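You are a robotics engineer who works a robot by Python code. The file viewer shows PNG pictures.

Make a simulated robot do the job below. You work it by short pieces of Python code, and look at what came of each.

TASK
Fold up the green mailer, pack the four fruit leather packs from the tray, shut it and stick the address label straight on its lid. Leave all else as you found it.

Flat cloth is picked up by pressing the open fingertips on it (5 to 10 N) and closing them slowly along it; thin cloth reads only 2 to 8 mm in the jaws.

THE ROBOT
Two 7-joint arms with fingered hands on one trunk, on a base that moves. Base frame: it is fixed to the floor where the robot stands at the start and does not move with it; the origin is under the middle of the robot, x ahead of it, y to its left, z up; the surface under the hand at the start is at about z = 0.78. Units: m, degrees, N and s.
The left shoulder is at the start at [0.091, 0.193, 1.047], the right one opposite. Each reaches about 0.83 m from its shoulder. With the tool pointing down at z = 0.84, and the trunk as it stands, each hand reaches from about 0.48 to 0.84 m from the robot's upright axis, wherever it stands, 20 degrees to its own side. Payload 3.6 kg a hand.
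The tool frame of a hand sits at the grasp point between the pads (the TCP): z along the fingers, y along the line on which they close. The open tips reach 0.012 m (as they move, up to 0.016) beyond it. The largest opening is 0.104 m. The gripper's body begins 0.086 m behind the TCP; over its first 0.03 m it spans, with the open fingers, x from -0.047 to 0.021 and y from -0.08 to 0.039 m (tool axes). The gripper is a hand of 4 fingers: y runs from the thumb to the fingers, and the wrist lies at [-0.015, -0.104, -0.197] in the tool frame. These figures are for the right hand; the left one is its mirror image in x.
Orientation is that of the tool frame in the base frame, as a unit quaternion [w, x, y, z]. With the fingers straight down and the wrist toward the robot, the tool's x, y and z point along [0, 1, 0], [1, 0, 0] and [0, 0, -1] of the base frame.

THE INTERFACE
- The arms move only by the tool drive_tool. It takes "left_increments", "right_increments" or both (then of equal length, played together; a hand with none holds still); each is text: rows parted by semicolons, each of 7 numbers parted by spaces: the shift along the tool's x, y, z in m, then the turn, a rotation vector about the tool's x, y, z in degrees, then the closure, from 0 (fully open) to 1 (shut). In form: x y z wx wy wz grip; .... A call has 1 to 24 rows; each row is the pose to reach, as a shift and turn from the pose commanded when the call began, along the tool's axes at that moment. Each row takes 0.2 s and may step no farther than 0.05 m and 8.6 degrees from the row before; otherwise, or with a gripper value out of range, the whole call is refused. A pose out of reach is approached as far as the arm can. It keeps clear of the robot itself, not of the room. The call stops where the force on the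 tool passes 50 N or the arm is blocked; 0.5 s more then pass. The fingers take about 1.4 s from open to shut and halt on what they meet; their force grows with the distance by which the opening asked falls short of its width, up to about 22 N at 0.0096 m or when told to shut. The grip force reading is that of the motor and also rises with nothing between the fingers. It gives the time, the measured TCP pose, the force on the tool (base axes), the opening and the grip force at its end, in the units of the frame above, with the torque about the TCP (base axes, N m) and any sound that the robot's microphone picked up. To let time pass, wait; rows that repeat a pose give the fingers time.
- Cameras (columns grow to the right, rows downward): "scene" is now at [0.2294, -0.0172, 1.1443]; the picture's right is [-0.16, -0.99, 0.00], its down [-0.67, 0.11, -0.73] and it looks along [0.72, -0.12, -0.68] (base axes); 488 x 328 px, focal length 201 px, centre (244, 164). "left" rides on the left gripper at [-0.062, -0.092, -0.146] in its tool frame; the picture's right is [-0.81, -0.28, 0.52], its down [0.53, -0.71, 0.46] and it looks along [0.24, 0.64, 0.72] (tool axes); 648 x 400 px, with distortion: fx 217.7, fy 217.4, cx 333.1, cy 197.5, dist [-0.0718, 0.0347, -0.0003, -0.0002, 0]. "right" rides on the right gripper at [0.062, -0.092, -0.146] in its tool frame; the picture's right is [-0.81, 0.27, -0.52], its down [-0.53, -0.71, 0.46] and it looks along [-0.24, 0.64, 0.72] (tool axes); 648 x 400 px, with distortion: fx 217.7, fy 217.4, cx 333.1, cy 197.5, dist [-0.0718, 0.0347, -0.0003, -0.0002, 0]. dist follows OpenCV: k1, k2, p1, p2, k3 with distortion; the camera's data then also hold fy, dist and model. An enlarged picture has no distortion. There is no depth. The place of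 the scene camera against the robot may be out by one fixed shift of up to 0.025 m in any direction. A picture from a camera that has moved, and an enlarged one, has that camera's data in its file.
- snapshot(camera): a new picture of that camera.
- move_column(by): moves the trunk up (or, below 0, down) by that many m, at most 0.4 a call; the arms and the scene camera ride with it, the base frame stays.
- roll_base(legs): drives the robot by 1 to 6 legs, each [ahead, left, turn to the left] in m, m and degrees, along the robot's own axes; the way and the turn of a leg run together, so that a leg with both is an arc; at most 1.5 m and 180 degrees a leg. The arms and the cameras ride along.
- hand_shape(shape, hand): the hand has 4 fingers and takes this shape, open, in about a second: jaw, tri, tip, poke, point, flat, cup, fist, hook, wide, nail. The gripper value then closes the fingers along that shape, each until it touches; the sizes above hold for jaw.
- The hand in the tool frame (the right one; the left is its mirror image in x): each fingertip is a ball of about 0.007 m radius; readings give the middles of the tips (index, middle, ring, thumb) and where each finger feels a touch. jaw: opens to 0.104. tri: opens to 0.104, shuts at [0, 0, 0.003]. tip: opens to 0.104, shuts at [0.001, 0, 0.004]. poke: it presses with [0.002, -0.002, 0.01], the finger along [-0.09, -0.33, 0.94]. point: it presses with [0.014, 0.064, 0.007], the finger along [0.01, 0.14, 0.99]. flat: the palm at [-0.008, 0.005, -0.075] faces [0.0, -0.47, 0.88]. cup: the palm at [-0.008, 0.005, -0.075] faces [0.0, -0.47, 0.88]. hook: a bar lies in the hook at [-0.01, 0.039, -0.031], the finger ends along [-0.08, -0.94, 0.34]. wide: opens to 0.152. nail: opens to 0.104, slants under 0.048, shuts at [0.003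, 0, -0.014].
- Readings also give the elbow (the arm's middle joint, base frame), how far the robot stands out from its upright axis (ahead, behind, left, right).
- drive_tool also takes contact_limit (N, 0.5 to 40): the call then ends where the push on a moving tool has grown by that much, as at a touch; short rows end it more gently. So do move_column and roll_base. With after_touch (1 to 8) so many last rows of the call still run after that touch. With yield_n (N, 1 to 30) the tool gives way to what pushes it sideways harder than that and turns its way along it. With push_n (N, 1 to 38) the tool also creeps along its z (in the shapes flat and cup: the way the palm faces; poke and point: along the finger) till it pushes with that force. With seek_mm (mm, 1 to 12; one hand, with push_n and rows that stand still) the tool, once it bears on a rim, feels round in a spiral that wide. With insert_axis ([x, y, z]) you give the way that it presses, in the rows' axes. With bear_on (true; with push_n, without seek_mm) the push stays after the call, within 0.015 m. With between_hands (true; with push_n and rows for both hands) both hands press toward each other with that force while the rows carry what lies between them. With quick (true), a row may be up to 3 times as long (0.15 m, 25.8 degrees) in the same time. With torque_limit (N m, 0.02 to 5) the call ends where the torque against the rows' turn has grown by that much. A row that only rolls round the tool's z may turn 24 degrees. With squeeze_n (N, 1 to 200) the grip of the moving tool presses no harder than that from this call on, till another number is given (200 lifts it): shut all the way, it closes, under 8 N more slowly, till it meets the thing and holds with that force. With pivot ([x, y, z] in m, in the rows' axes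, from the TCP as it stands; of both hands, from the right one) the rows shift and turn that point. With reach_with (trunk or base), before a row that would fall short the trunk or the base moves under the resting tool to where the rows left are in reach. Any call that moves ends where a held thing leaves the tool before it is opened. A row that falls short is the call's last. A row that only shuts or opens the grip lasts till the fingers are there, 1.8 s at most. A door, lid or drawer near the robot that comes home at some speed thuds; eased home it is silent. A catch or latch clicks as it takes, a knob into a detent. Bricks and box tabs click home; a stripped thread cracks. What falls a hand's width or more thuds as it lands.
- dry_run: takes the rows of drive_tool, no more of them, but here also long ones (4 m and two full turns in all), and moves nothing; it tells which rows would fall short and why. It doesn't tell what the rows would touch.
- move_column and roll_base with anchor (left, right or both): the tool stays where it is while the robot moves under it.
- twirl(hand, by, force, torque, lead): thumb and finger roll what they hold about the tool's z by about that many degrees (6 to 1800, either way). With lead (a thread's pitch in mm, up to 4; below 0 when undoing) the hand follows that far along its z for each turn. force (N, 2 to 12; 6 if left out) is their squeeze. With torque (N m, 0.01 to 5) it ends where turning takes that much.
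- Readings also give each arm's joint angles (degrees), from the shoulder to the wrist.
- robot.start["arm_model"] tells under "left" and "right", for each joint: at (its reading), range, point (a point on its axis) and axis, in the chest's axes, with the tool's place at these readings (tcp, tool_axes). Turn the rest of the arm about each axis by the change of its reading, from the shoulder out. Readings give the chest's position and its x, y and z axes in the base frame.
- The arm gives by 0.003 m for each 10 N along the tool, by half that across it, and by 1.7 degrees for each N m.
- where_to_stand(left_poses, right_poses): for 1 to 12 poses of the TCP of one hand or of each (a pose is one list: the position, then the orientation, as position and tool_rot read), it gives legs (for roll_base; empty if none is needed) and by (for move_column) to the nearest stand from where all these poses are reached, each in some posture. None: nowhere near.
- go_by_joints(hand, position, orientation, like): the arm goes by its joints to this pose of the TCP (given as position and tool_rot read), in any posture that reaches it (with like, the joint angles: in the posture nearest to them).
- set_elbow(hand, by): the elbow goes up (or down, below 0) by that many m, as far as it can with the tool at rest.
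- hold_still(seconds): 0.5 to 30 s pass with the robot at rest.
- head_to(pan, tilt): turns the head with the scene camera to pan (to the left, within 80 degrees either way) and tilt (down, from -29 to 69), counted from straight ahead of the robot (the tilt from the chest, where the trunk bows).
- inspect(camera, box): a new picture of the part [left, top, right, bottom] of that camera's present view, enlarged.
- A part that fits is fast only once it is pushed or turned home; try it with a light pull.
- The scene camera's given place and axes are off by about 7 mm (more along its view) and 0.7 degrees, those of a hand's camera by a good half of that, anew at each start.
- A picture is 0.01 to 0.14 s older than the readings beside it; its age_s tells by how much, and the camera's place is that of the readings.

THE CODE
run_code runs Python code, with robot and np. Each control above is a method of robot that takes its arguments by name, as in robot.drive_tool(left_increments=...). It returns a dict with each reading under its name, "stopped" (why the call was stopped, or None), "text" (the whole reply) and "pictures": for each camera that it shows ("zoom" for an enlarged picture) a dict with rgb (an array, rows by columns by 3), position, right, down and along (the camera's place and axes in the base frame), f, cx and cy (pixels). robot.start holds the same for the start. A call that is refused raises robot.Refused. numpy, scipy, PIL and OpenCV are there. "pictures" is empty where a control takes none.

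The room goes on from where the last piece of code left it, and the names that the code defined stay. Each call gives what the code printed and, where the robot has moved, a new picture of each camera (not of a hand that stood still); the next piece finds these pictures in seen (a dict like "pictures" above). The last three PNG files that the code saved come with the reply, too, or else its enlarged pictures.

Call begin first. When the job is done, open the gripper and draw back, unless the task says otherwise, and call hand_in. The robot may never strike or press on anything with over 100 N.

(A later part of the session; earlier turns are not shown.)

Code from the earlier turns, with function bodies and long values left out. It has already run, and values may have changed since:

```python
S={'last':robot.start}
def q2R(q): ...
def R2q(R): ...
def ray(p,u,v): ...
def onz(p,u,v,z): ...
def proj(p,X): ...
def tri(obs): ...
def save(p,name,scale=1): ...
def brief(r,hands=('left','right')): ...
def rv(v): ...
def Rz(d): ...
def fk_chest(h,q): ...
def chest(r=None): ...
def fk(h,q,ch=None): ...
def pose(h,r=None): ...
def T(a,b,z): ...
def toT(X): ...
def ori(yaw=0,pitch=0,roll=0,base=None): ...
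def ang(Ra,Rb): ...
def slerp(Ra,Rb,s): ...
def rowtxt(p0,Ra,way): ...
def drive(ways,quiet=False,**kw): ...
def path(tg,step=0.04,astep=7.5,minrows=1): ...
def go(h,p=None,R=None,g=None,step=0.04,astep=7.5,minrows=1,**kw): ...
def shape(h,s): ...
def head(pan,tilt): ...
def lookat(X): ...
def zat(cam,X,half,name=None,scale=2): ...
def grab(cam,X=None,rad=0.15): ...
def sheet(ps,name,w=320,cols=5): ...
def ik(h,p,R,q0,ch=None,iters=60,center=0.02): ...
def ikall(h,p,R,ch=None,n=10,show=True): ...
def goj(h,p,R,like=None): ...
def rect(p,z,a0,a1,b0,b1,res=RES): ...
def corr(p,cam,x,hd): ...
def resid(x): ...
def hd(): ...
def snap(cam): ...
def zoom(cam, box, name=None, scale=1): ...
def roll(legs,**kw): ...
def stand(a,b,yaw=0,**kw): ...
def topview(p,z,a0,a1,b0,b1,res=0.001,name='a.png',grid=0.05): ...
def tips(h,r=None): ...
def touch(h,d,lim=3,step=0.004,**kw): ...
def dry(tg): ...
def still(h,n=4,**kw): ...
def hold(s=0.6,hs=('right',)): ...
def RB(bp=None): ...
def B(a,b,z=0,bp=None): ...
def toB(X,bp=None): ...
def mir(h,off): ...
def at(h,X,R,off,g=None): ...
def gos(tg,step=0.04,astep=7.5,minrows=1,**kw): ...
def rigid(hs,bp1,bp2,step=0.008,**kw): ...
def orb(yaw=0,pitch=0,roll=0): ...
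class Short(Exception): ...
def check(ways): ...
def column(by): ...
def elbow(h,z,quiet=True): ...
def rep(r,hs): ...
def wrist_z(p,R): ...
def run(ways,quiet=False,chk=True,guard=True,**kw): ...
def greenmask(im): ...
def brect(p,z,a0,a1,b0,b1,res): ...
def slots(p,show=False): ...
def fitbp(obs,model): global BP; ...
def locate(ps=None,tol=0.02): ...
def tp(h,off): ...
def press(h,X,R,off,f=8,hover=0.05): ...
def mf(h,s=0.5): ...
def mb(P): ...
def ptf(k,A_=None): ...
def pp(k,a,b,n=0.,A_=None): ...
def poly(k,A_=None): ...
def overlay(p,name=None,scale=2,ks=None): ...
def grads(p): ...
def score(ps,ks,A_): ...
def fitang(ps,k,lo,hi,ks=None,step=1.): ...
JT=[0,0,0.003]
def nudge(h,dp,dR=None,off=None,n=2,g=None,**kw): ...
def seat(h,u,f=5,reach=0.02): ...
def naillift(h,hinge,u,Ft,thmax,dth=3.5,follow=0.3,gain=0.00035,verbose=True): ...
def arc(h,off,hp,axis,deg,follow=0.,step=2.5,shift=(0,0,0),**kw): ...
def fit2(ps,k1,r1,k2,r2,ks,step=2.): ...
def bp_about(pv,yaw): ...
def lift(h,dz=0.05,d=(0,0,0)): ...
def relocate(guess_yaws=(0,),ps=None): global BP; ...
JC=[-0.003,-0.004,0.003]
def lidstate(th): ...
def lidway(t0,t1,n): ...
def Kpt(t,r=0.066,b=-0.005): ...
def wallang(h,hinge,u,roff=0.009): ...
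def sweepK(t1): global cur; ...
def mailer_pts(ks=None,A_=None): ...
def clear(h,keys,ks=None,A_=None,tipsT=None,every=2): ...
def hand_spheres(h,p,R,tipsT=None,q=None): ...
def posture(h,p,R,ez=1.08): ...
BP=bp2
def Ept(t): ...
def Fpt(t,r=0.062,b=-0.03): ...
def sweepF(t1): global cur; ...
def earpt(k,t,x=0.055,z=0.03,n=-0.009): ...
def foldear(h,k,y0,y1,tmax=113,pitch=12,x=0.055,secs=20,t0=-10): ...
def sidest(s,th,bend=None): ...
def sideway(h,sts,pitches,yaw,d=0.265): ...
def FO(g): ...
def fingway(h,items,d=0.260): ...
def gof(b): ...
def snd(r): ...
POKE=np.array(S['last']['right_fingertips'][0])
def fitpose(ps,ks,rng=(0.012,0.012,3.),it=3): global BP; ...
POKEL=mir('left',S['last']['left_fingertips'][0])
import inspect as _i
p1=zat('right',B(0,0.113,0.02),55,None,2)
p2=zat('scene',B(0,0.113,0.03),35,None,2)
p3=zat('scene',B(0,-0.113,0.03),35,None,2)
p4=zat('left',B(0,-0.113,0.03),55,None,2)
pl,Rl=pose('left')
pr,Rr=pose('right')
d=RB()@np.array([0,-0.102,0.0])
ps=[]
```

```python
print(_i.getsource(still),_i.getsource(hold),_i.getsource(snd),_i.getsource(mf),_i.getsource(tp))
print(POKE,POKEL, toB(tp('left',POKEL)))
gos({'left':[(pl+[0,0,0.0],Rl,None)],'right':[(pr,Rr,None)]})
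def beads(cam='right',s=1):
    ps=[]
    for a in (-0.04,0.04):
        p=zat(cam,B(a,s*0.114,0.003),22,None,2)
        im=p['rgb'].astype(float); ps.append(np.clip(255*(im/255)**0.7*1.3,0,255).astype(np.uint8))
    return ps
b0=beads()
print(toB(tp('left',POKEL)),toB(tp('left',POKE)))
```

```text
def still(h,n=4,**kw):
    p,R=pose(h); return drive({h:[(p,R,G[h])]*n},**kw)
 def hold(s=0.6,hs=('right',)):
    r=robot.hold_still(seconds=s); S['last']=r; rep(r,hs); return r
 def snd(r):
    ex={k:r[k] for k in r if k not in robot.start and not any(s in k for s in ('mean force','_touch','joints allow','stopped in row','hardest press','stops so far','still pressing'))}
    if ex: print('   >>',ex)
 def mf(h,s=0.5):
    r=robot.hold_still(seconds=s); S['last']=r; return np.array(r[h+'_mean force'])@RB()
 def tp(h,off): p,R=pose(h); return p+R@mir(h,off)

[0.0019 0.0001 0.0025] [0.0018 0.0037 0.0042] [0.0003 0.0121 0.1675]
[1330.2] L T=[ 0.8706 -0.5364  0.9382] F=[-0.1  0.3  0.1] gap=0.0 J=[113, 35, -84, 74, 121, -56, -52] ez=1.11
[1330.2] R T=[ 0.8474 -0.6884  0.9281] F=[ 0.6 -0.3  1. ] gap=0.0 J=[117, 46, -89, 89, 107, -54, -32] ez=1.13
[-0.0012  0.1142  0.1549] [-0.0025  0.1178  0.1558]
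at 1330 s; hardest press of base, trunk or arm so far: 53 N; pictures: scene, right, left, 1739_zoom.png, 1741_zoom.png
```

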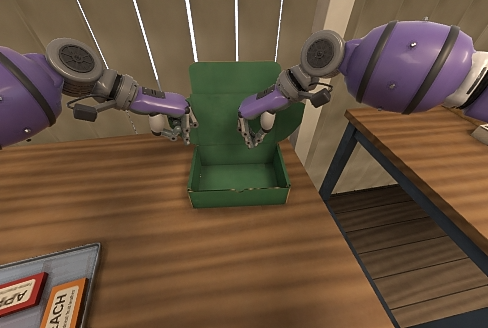

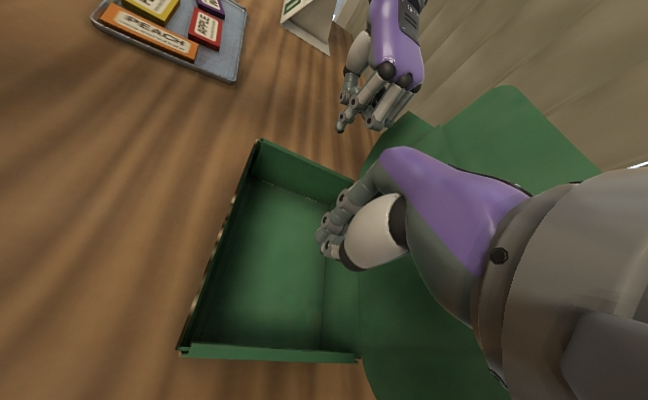

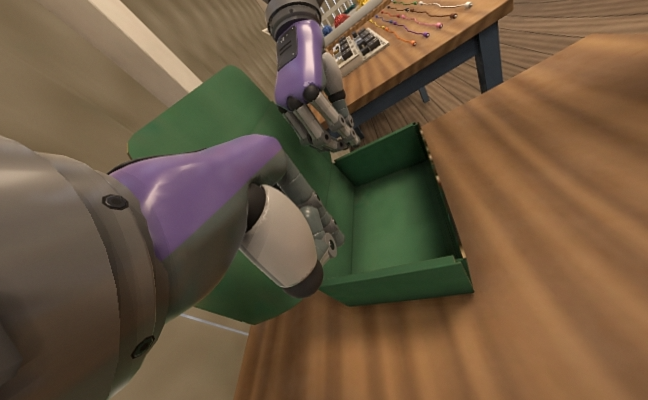

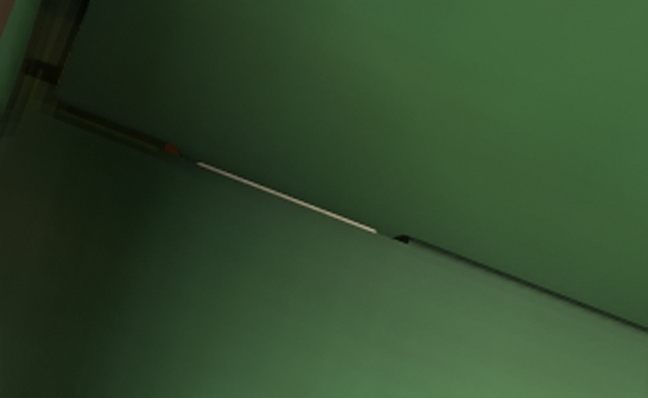

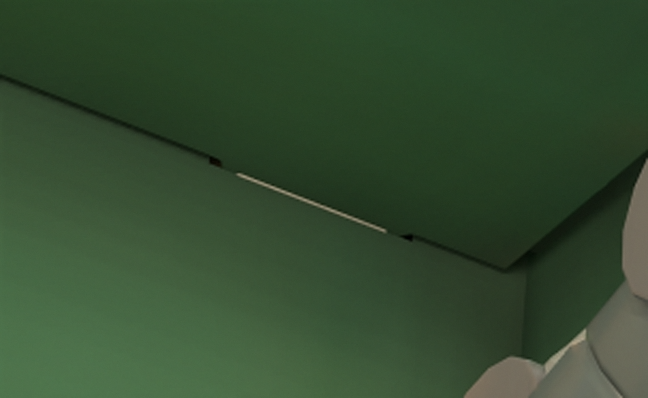

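```python
print(np.round([toB(t) for t in tips('left')],4))
t0=tips('left')[0]; off=mir('left',pose('left')[1].T@(t0-pose('left')[0])); print(off)
gos({'left':[at('left',B(0,0.1175,0.105),Rl,off)]})
r=touch('left',[0,0,-0.022],lim=2.0,step=0.002); snd(r); print(toB(tips('left')[0]))
b1=beads()
r=still('left',10,push_n=12,bear_on=True); snd(r); print(toB(tips('left')[0]))
b2=beads()
sheet(b0+b1+b2,'a.png',w=640,cols=2)
```

```text
[[-0.0046  0.1195  0.1563]
 [ 0.0039  0.1335  0.2036]
 [ 0.0176  0.1442  0.2102]
 [-0.0097  0.1283  0.1975]]
[ 0.0034 -0.002   0.0015]
[1331.0] L T=[ 0.8749 -0.5393  0.8865] F=[0.  0.7 0.2] gap=0.0 J=[107, 33, -83, 71, 119, -54, -57] ez=1.08
[1333.8] L T=[ 0.8755 -0.5386  0.8706] F=[0.3 0.2 1.8] gap=0.0 J=[106, 32, -84, 69, 120, -52, -59] ez=1.08 touch=i
   STOP stopped in row 11 (left hand): the force on the tool changed by as much as was asked; the commanded pose now l
[0.0012 0.1174 0.088 ]
[1336.2] L T=[ 0.8777 -0.5345  0.8407] Fm=[-0.5 -0.3  3.5] gap=0.0 J=[103, 31, -83, 66, 120, -52, -63] ez=1.06 touch=i
    left_still pressing with: 12
[0.0028 0.1217 0.0581]
at 1336 s; hardest press of base, trunk or arm so far: 53 N; pictures: scene, left, a.png
```

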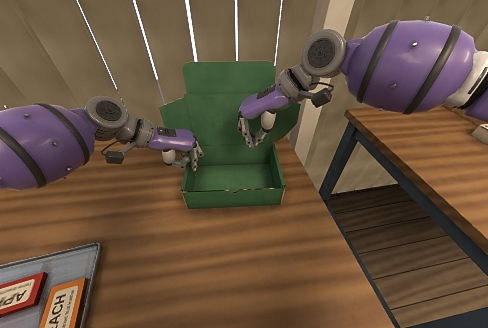

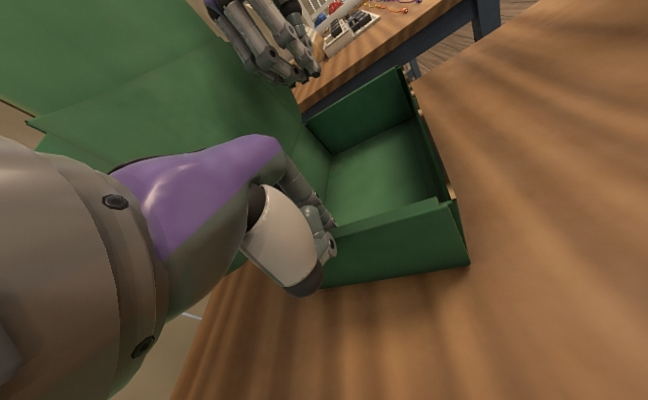

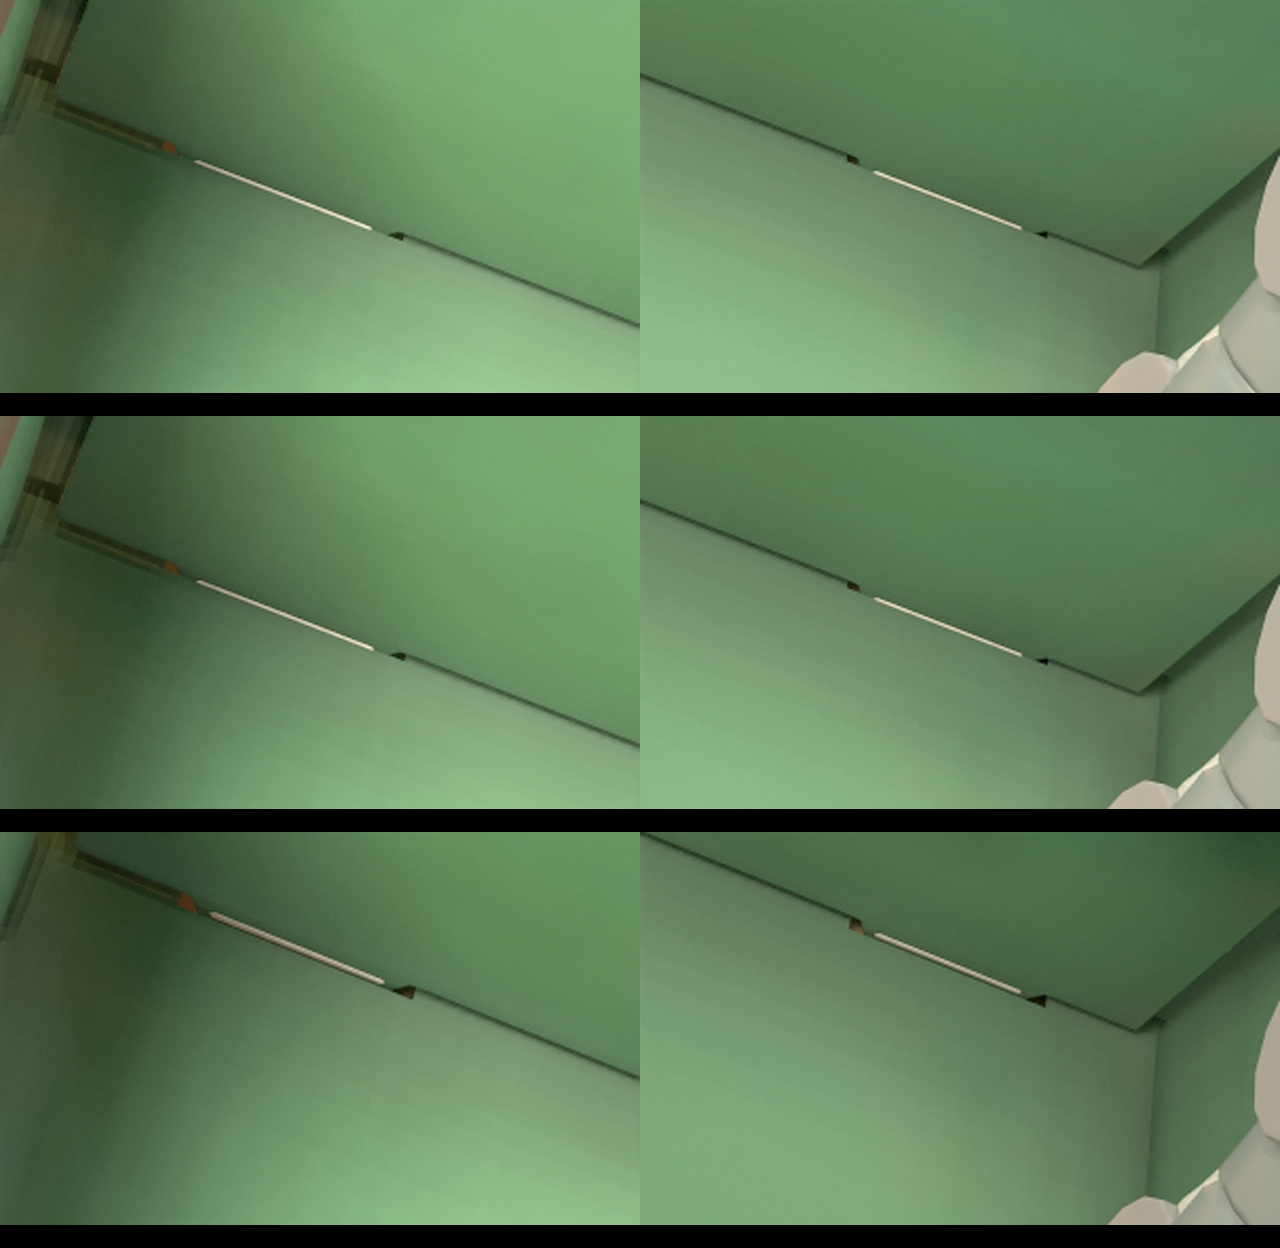

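```python
lift('left',0.06,(0,-0.004,0))
lookat(B(0,0,0.08))
ps=[zat('scene',B(0,0,0.1),110,None,2),snap('right'),snap('left')]
fitpose(ps[:1],['F','K','lid','tuck','sL','sR','dL','dR'],rng=(0.012,0.02,3.))
overlay(ps[0],'a.png',scale=2)
overlay(ps[1],'b.png',scale=2)
```

```text
BP [ 0.8526 -0.6395 -7.7217]
at 1339 s; hardest press of base, trunk or arm so far: 53 N; pictures: scene, left, a.png, b.png
```

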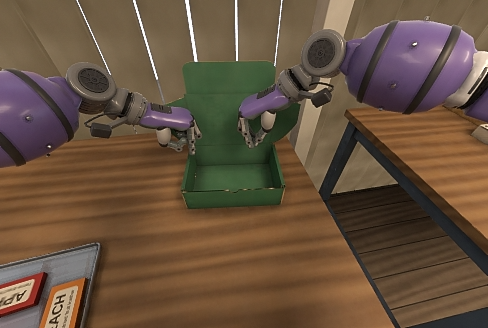

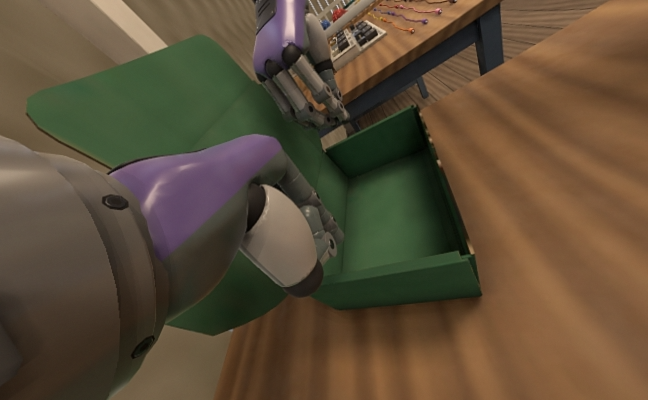

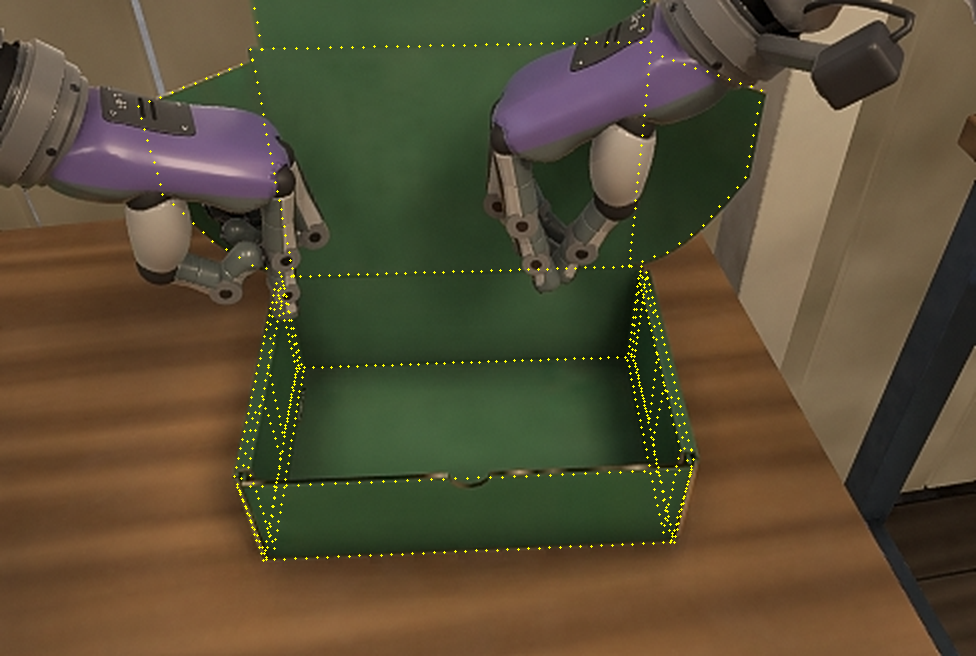

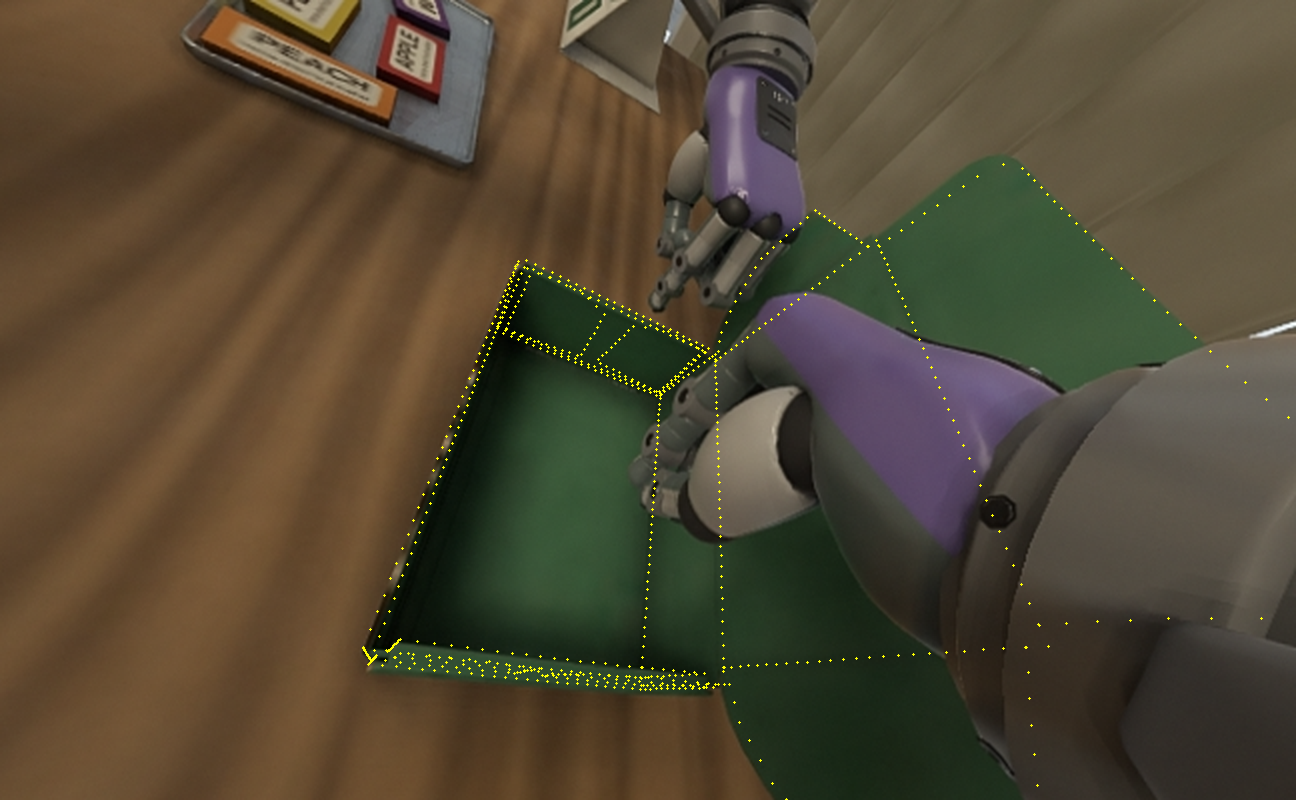

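```python
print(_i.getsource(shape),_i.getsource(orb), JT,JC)
lift('left',0.04,(-0.02,0,0))
R_=orb(-84,3,0)
clear('left',[at('left',B(-0.015,0.119,0.16),R_,JC,1.0),at('left',B(-0.015,0.119,0.095),R_,JC,1.0)],ks=['lid','dL','tuck','K'])
shape('left','jaw')
gos({'left':[at('left',B(-0.015,0.1195,0.15),R_,JC,1.0)]},minrows=8)
gos({'left':[at('left',B(-0.012,0.1195,0.1),R_,JC,1.0)]})
print(np.round([toB(t) for t in tips('left')],4))
p=zat('scene',B(0,0.119,0.09),30,'a.png',2)
```

```text
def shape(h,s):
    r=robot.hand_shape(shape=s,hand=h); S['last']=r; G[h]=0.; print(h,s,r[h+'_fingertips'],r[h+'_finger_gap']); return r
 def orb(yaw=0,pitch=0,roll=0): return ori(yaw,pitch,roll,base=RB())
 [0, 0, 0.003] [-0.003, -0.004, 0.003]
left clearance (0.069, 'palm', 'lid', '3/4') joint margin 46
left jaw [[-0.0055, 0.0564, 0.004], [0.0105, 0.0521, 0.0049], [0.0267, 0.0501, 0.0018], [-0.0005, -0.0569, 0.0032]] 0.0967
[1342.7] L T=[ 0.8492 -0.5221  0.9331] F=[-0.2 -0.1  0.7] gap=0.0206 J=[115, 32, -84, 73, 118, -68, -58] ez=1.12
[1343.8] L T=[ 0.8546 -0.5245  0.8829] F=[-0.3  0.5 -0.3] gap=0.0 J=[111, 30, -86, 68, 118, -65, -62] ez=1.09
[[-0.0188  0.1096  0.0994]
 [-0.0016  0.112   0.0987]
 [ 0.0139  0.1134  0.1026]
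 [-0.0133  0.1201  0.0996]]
at 1344 s; hardest press of base, trunk or arm so far: 53 N; pictures: scene, left, a.png
```

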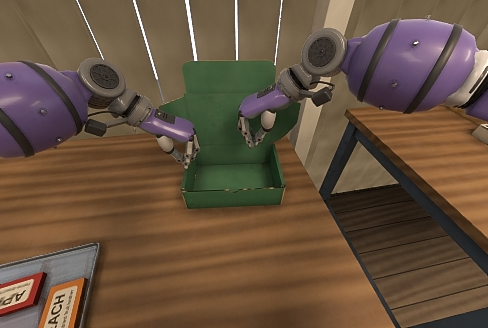

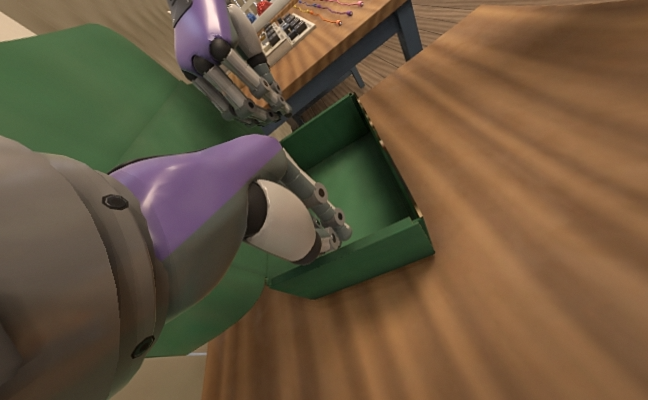

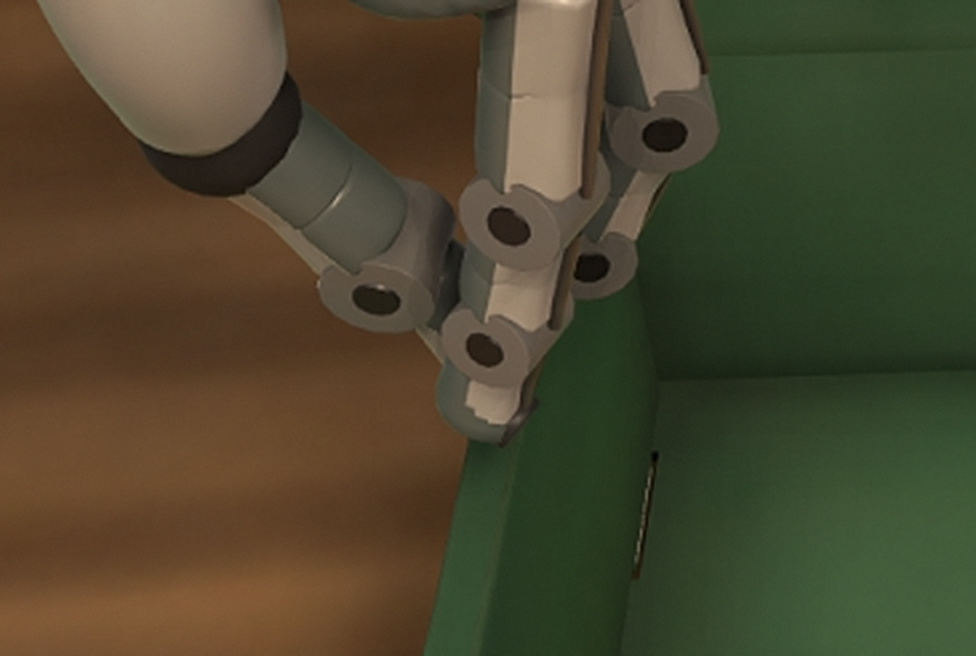

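```python
nudge('left',RB()@np.array([0.006,0.0032,0]))
r=touch('left',[0,0,-0.02],lim=2.0,step=0.002); snd(r); print(np.round([toB(t) for t in tips('left')],4))
b1=beads()
r=touch('left',[0,0,-0.008],lim=13.0,step=0.001); snd(r); print(np.round([toB(t) for t in tips('left')],4))
r=hold(1,['left']); snd(r)
b2=beads()
sheet(b1+b2,'a.png',w=640,cols=2)
```

```text
[1347.1] L T=[ 0.8607 -0.5205  0.8703] F=[-0.1  0.8  0.7] gap=0.0 J=[110, 29, -86, 65, 118, -66, -65] ez=1.09
   STOP stopped in row 8 (left hand): the force on the tool changed by as much as was asked; the commanded pose now li
[[-0.0167  0.119   0.0874]
 [ 0.0018  0.1175  0.0872]
 [ 0.0194  0.1182  0.09  ]
 [-0.007   0.1125  0.0928]]
[1349.5] L T=[ 0.8622 -0.5222  0.872 ] F=[1.3 0.2 2.8] gap=0.0 J=[110, 29, -85, 65, 117, -66, -65] ez=1.09
   STOP stopped in row 8 (left hand): the force on the tool changed by as much as was asked; the commanded pose now li
[[-0.0132  0.1173  0.0906]
 [ 0.0048  0.1165  0.0896]
 [ 0.021   0.1167  0.0918]
 [-0.0047  0.111   0.0953]]
[1350.5] L T=[ 0.8616 -0.5219  0.872 ] Fm=[1.1 0.1 2.4] gap=0.0 J=[110, 29, -85, 66, 117, -65, -65] ez=1.09
at 1350 s; hardest press of base, trunk or arm so far: 53 N; pictures: scene, left, a.png
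```

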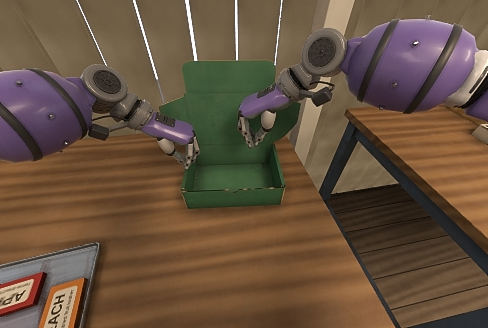

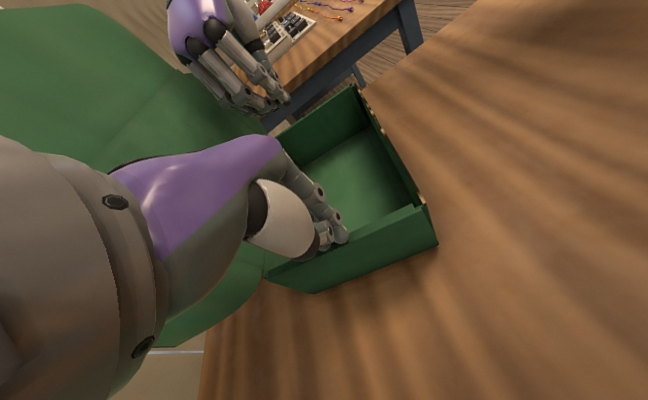

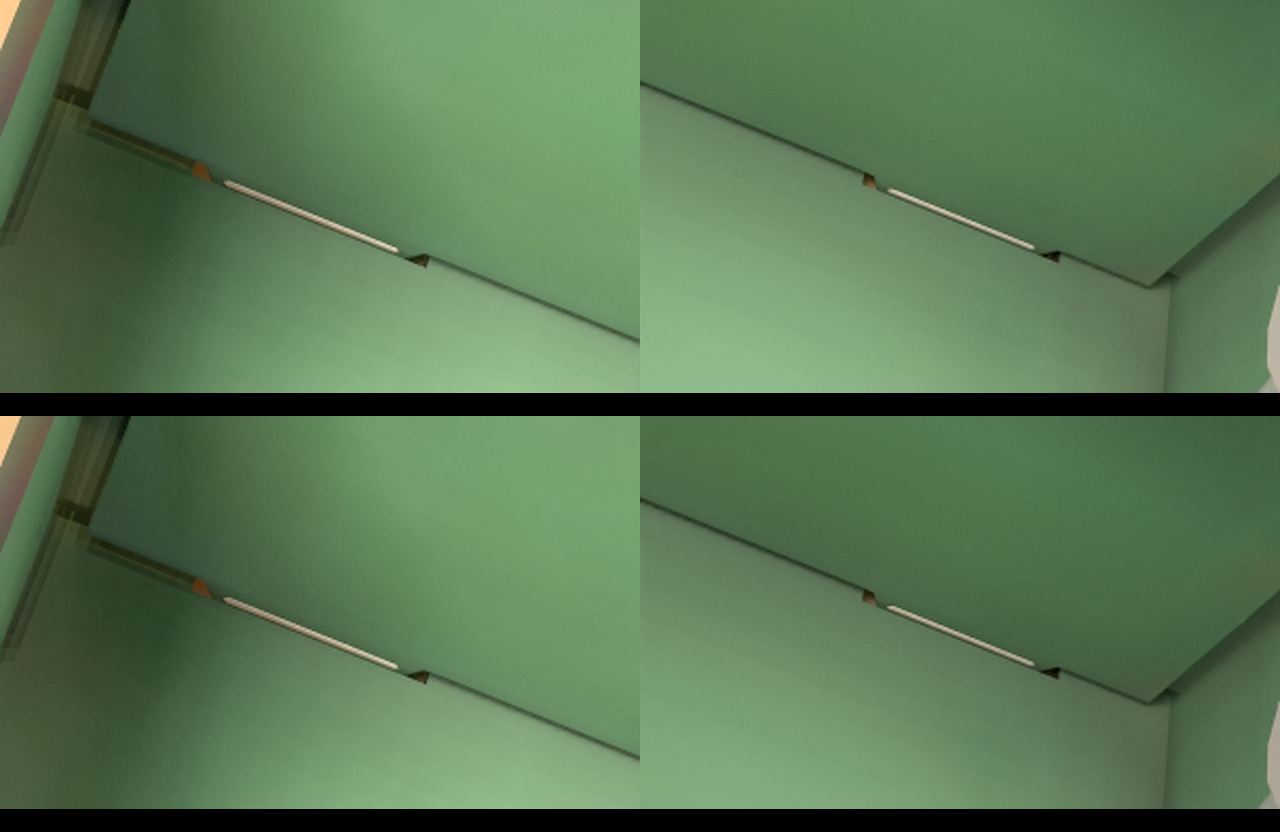

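```python
lift('left',0.07)
R_=orb(86,2,0)
keys=[at('right',B(-0.012,-0.118,0.14),R_,JC,0.62),at('right',B(-0.008,-0.118,0.052),R_,JC,0.62)]
clear('right',keys,ks=['lid','dR','tuck','K'])
gos({'right':keys[:1]},minrows=6); print(np.round([toB(t) for t in tips('right')],4))
r=gos({'right':keys[1:]},step=0.01,contact_limit=3); print(np.round([toB(t) for t in tips('right')],4))
```

```text
right clearance (0.059, 'palm', 'lid', '4/5') joint margin 51
[1353.5] R T=[ 0.8216 -0.7503  0.9239] F=[-0.5  0.3  0.9] gap=0.0382 J=[114, 53, -84, 88, 115, -63, -50] ez=1.11
[[-0.0204 -0.0871  0.1413]
 [-0.0033 -0.0875  0.1408]
 [ 0.0134 -0.089   0.1449]
 [-0.0178 -0.1411  0.1396]]
[1357.4] R T=[ 0.8266 -0.7516  0.8337] F=[-0.5 -1.   0.5] gap=0.0382 J=[106, 50, -88, 82, 115, -55, -58] ez=1.08
[[-0.0153 -0.0877  0.0511]
 [ 0.0018 -0.0881  0.0506]
 [ 0.0186 -0.0896  0.0547]
 [-0.0127 -0.1416  0.0494]]
at 1357 s; hardest press of base, trunk or arm so far: 53 N; pictures: scene, right, left
```

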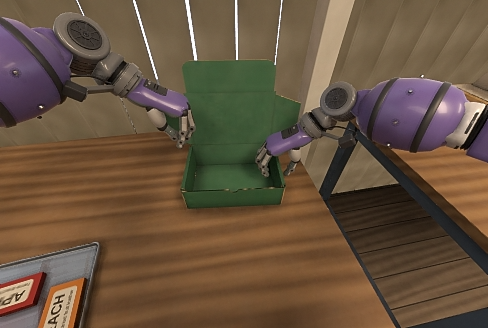

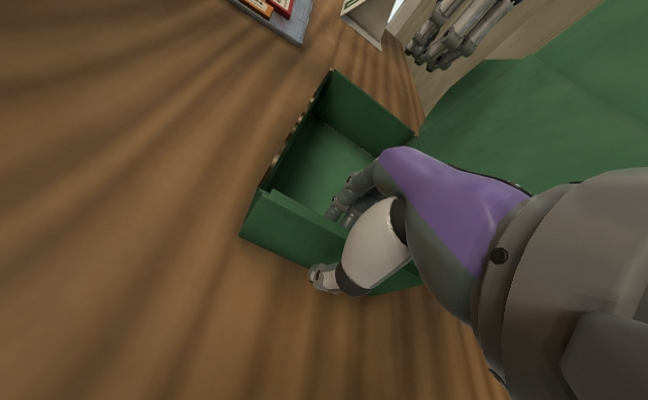

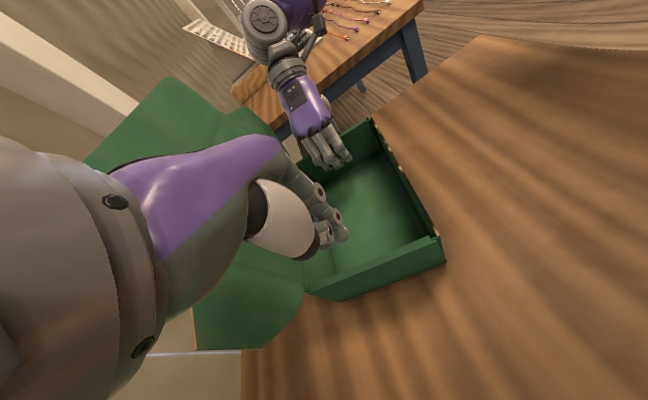

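```python
b0=beads('left',-1)
r=go('right',g=1.0,minrows=8,squeeze_n=5); snd(r); print(np.round([toB(t) for t in tips('right')],4))
r=hold(2,['right']); snd(r)
b1=beads('left',-1)
sheet(b0+b1,'a.png',w=640,cols=2)
```

```text
[1360.9] R T=[ 0.8272 -0.7529  0.834 ] Fm=[-0.2 -0.   0.2] gap=0.0121 J=[106, 50, -88, 82, 115, -55, -58] ez=1.08 touch=imrt
[[-0.0153 -0.1037  0.0499]
 [ 0.0022 -0.1034  0.0505]
 [ 0.0176 -0.1032  0.0543]
 [-0.0123 -0.1252  0.0516]]
[1362.9] R T=[ 0.8271 -0.7529  0.8341] Fm=[-0.2 -0.   0.6] gap=0.0102 J=[106, 50, -88, 82, 115, -55, -58] ez=1.08 touch=imrt
at 1363 s; hardest press of base, trunk or arm so far: 53 N; pictures: scene, right, a.png
```

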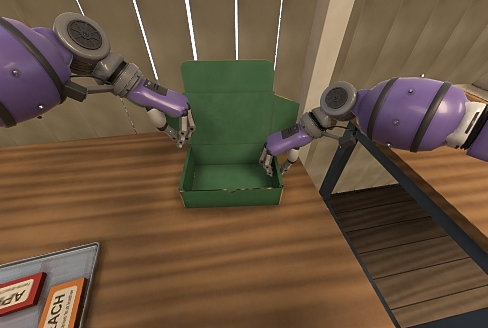

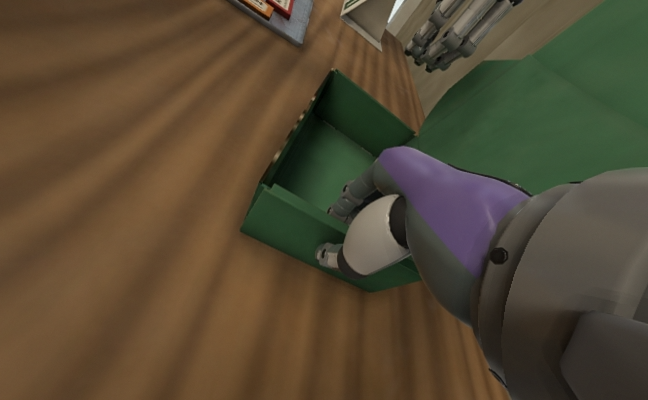

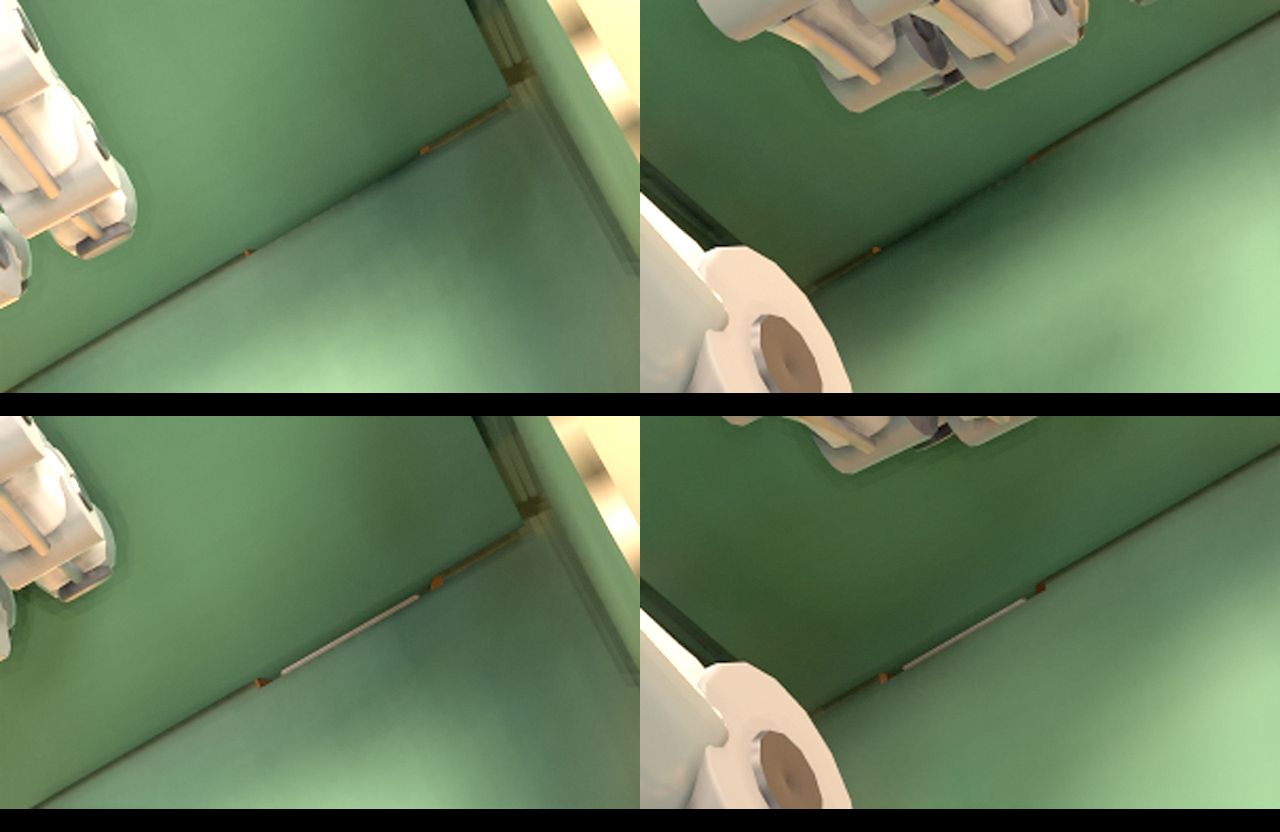

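```python
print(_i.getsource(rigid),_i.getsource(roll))
p=zat('scene',B(0,0,0.1),110,None,2)
fitpose([p],['F','K','lid','tuck','sL','sR','dL','dR'],rng=(0.008,0.008,2.))
R_=orb(-86,2,0)
keys=[at('left',B(-0.008,0.1215,0.14),R_,JC,0.62),at('left',B(-0.008,0.1215,0.052),R_,JC,0.62)]
clear('left',keys,ks=['lid','dL','tuck','K'])
gos({'left':keys[:1]},minrows=6); print(np.round([toB(t) for t in tips('left')],4))
r=gos({'left':keys[1:]},step=0.01,contact_limit=3); print(np.round([toB(t) for t in tips('left')],4))
```

```text
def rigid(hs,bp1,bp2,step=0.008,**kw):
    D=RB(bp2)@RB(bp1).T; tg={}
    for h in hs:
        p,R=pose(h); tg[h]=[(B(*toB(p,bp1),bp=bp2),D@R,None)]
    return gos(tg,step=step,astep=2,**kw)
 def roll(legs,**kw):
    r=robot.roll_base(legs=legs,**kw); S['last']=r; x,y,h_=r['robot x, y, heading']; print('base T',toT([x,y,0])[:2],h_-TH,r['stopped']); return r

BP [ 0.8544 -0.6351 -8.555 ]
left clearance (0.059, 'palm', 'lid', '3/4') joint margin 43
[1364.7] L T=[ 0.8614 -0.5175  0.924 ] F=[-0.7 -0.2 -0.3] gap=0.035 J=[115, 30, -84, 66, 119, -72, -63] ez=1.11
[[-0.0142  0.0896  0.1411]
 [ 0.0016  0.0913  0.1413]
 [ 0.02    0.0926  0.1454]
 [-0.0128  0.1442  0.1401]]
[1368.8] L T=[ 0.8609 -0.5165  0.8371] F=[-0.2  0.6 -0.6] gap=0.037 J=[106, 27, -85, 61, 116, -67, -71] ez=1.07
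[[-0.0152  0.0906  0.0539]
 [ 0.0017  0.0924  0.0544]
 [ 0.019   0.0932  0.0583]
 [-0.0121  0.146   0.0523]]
at 1369 s; hardest press of base, trunk or arm so far: 53 N; pictures: scene, left, 1807_zoom.png
```

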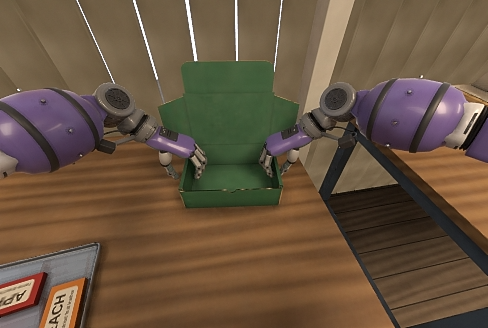

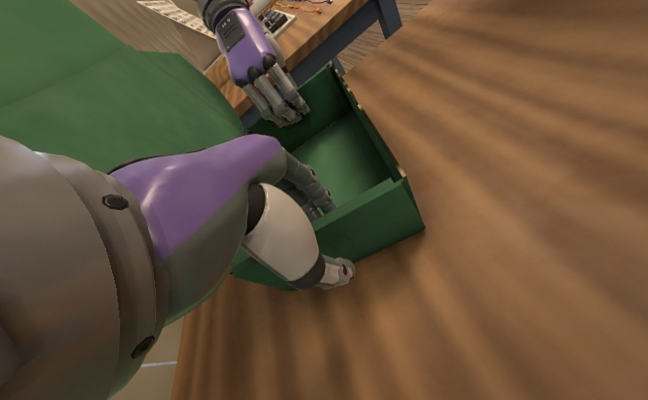

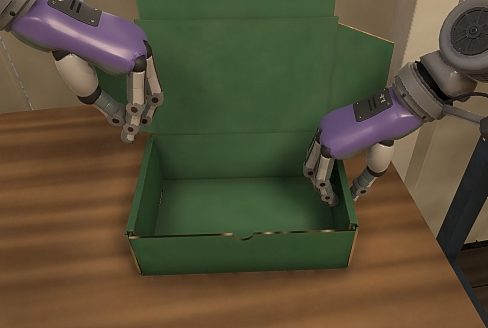

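```python
r=go('left',g=1.0,minrows=10,squeeze_n=6); snd(r)
r=hold(1.5,['left','right']); snd(r)
bp2=[0.83,-0.586,0.0]
r=rigid(['left','right'],BP,bp2); snd(r); BP=bp2
r=hold(0.6,['left','right'])
x0=toT([*S['last']['robot x, y, heading'][:2],0])
r=roll([[-0.19,0.,0.]]); snd(r)
x1=toT([*S['last']['robot x, y, heading'][:2],0]); BP=[BP[0]+x1[0]-x0[0],BP[1]+x1[1]-x0[1],0.]
r=hold(0.6,['left','right'])
p=zat('scene',B(0,0,0.1),110,None,2)
fitpose([p],['F','K','lid','tuck','sL','sR','dL','dR'],rng=(0.012,0.012,3.)); overlay(p,'a.png',2)
```

```text
[1372.3] L T=[ 0.861  -0.5164  0.8373] Fm=[0.1 0.  0.1] gap=0.0104 J=[106, 27, -85, 61, 116, -67, -71] ez=1.07 touch=imrt
[1373.8] L T=[ 0.8609 -0.5165  0.8374] Fm=[ 0.1 -0.2  0.5] gap=0.0086 J=[106, 27, -85, 61, 116, -67, -71] ez=1.07 touch=imrt
[1373.8] R T=[ 0.8272 -0.7528  0.8339] Fm=[0.4 0.4 0.2] gap=0.0112 J=[105, 50, -88, 82, 115, -55, -59] ez=1.08 touch=imrt
[1375.9] L T=[ 0.8195 -0.4698  0.8356] F=[-0.1  0.7  1. ] gap=0.0094 J=[106, 43, -87, 83, 113, -57, -58] ez=1.08 touch=imrt
[1375.9] R T=[ 0.8212 -0.7047  0.8349] F=[-0.5 -1.6 -0.2] gap=0.0105 J=[106, 44, -87, 81, 114, -58, -61] ez=1.07 touch=imrt
[1376.5] L T=[ 0.8195 -0.4699  0.8356] Fm=[0.4 1.1 0.8] gap=0.0094 J=[106, 43, -87, 82, 113, -57, -59] ez=1.08 touch=imrt
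[1376.5] R T=[ 0.8211 -0.705   0.8348] Fm=[-0.6 -0.9 -0.2] gap=0.0105 J=[106, 44, -87, 81, 114, -58, -61] ez=1.07 touch=imrt
base T [ 0.0833 -0.5813] 0.20000000000000107 None
[1379.0] L T=[ 0.6277 -0.4683  0.8345] Fm=[0.2 0.6 0.7] gap=0.0094 J=[106, 43, -87, 82, 113, -57, -59] ez=1.07 touch=imrt
[1379.0] R T=[ 0.6316 -0.7052  0.8342] Fm=[ 0.  -0.6  0.2] gap=0.0106 J=[106, 44, -87, 81, 114, -58, -61] ez=1.08 touch=imrt
BP [ 0.6396 -0.5858  0.5   ]
at 1379 s; hardest press of base, trunk or arm so far: 53 N; pictures: scene, right, left, a.png
```

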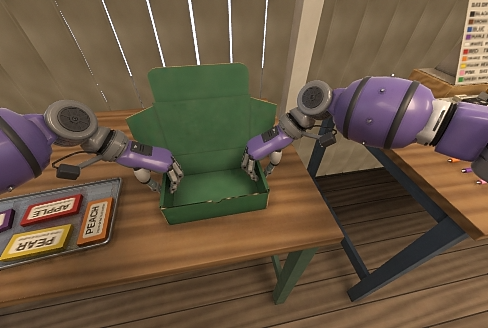

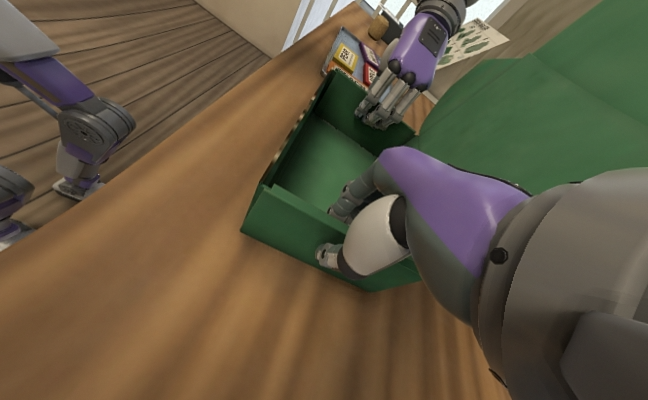

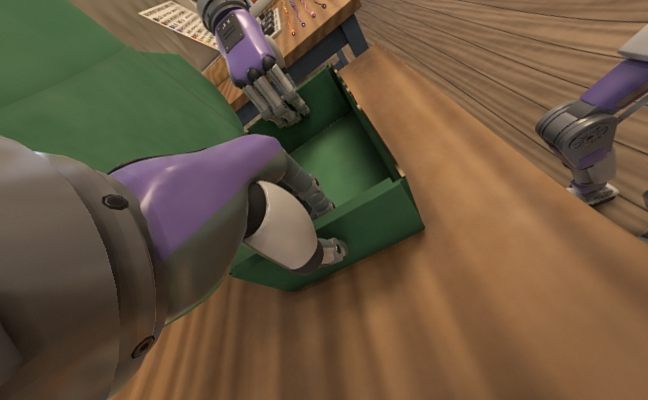

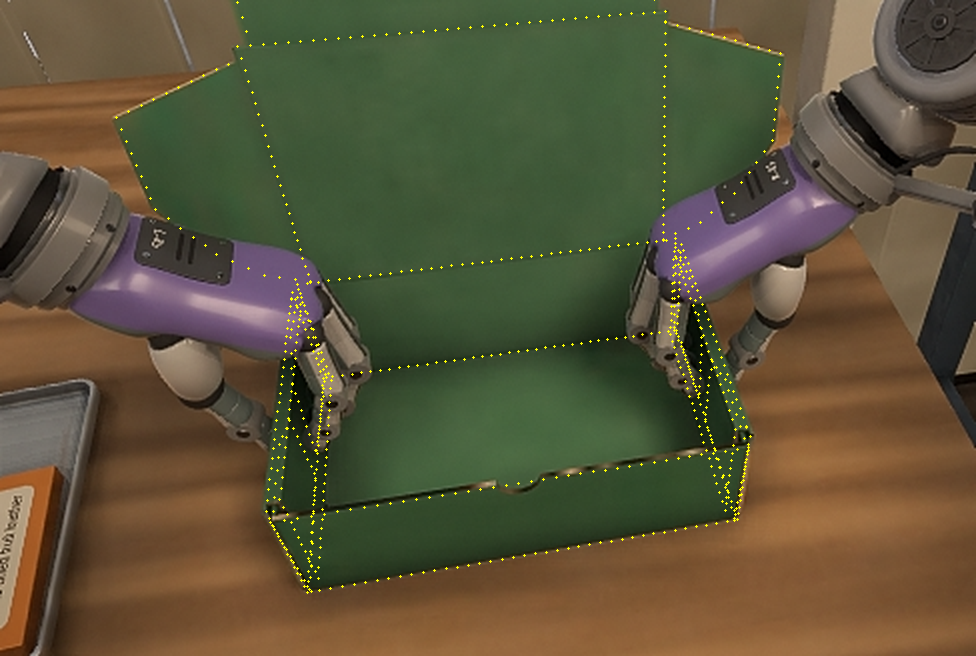

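```python
pl,Rl=pose('left'); pr,Rr=pose('right')
r=gos({'left':[(pl,Rl,0.65)],'right':[(pr,Rr,0.65)]},minrows=6); snd(r)
gos({'left':[(pl+[0,0,0.1],Rl,0.65)],'right':[(pr+[0,0,0.1],Rr,0.65)]},step=0.02)
p=zat('scene',B(0,0,0.1),110,None,2)
fitpose([p],['F','K','lid','tuck','sL','sR','dL','dR'],rng=(0.006,0.006,2.))
gos({'left':[(T(0.55,-0.36,1.02),ori(-45,15),0.5)],'right':[(T(0.56,-0.72,0.98),ori(70,10),0.5)]})
stand(0.08,-0.3)
lookat(T(0.61,-0.17,0.79))
p=zat('scene',T(0.61,-0.16,0.79),110,None,2)
topview(p,0.797,0.48,0.78,-0.38,0.08,res=0.0004)
```

```text
[1381.3] L T=[ 0.6276 -0.4683  0.8344] Fm=[-0.  -0.   0.1] gap=0.0361 J=[106, 43, -87, 82, 113, -57, -59] ez=1.07
[1381.3] R T=[ 0.6315 -0.7051  0.8343] Fm=[ 0.1 -0.2  0.1] gap=0.0366 J=[106, 44, -87, 81, 114, -58, -61] ez=1.08
[1383.5] L T=[ 0.6274 -0.4659  0.9344] F=[-0.1 -0.  -0.3] gap=0.0362 J=[116, 45, -84, 86, 116, -66, -51] ez=1.12
[1383.5] R T=[ 0.6304 -0.7047  0.9336] F=[ 0.   0.2 -1.3] gap=0.0366 J=[115, 46, -84, 85, 116, -67, -53] ez=1.12
BP [ 0.6386 -0.5858  0.6667]
[1385.8] L T=[ 0.5496 -0.3607  1.0185] F=[-0.2  0.6 -0.5] gap=0.0503 J=[119, 85, -80, 124, 100, -46, -7] ez=1.14
[1385.8] R T=[ 0.5593 -0.7198  0.9808] F=[ 0.  -0.1  0.7] gap=0.0513 J=[117, 66, -82, 114, 111, -52, -28] ez=1.13
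base T [ 0.0764 -0.298 ] 0.6000000000000014 None
at 1390 s; hardest press of base, trunk or arm so far: 53 N; pictures: scene, right, left, a.png
```

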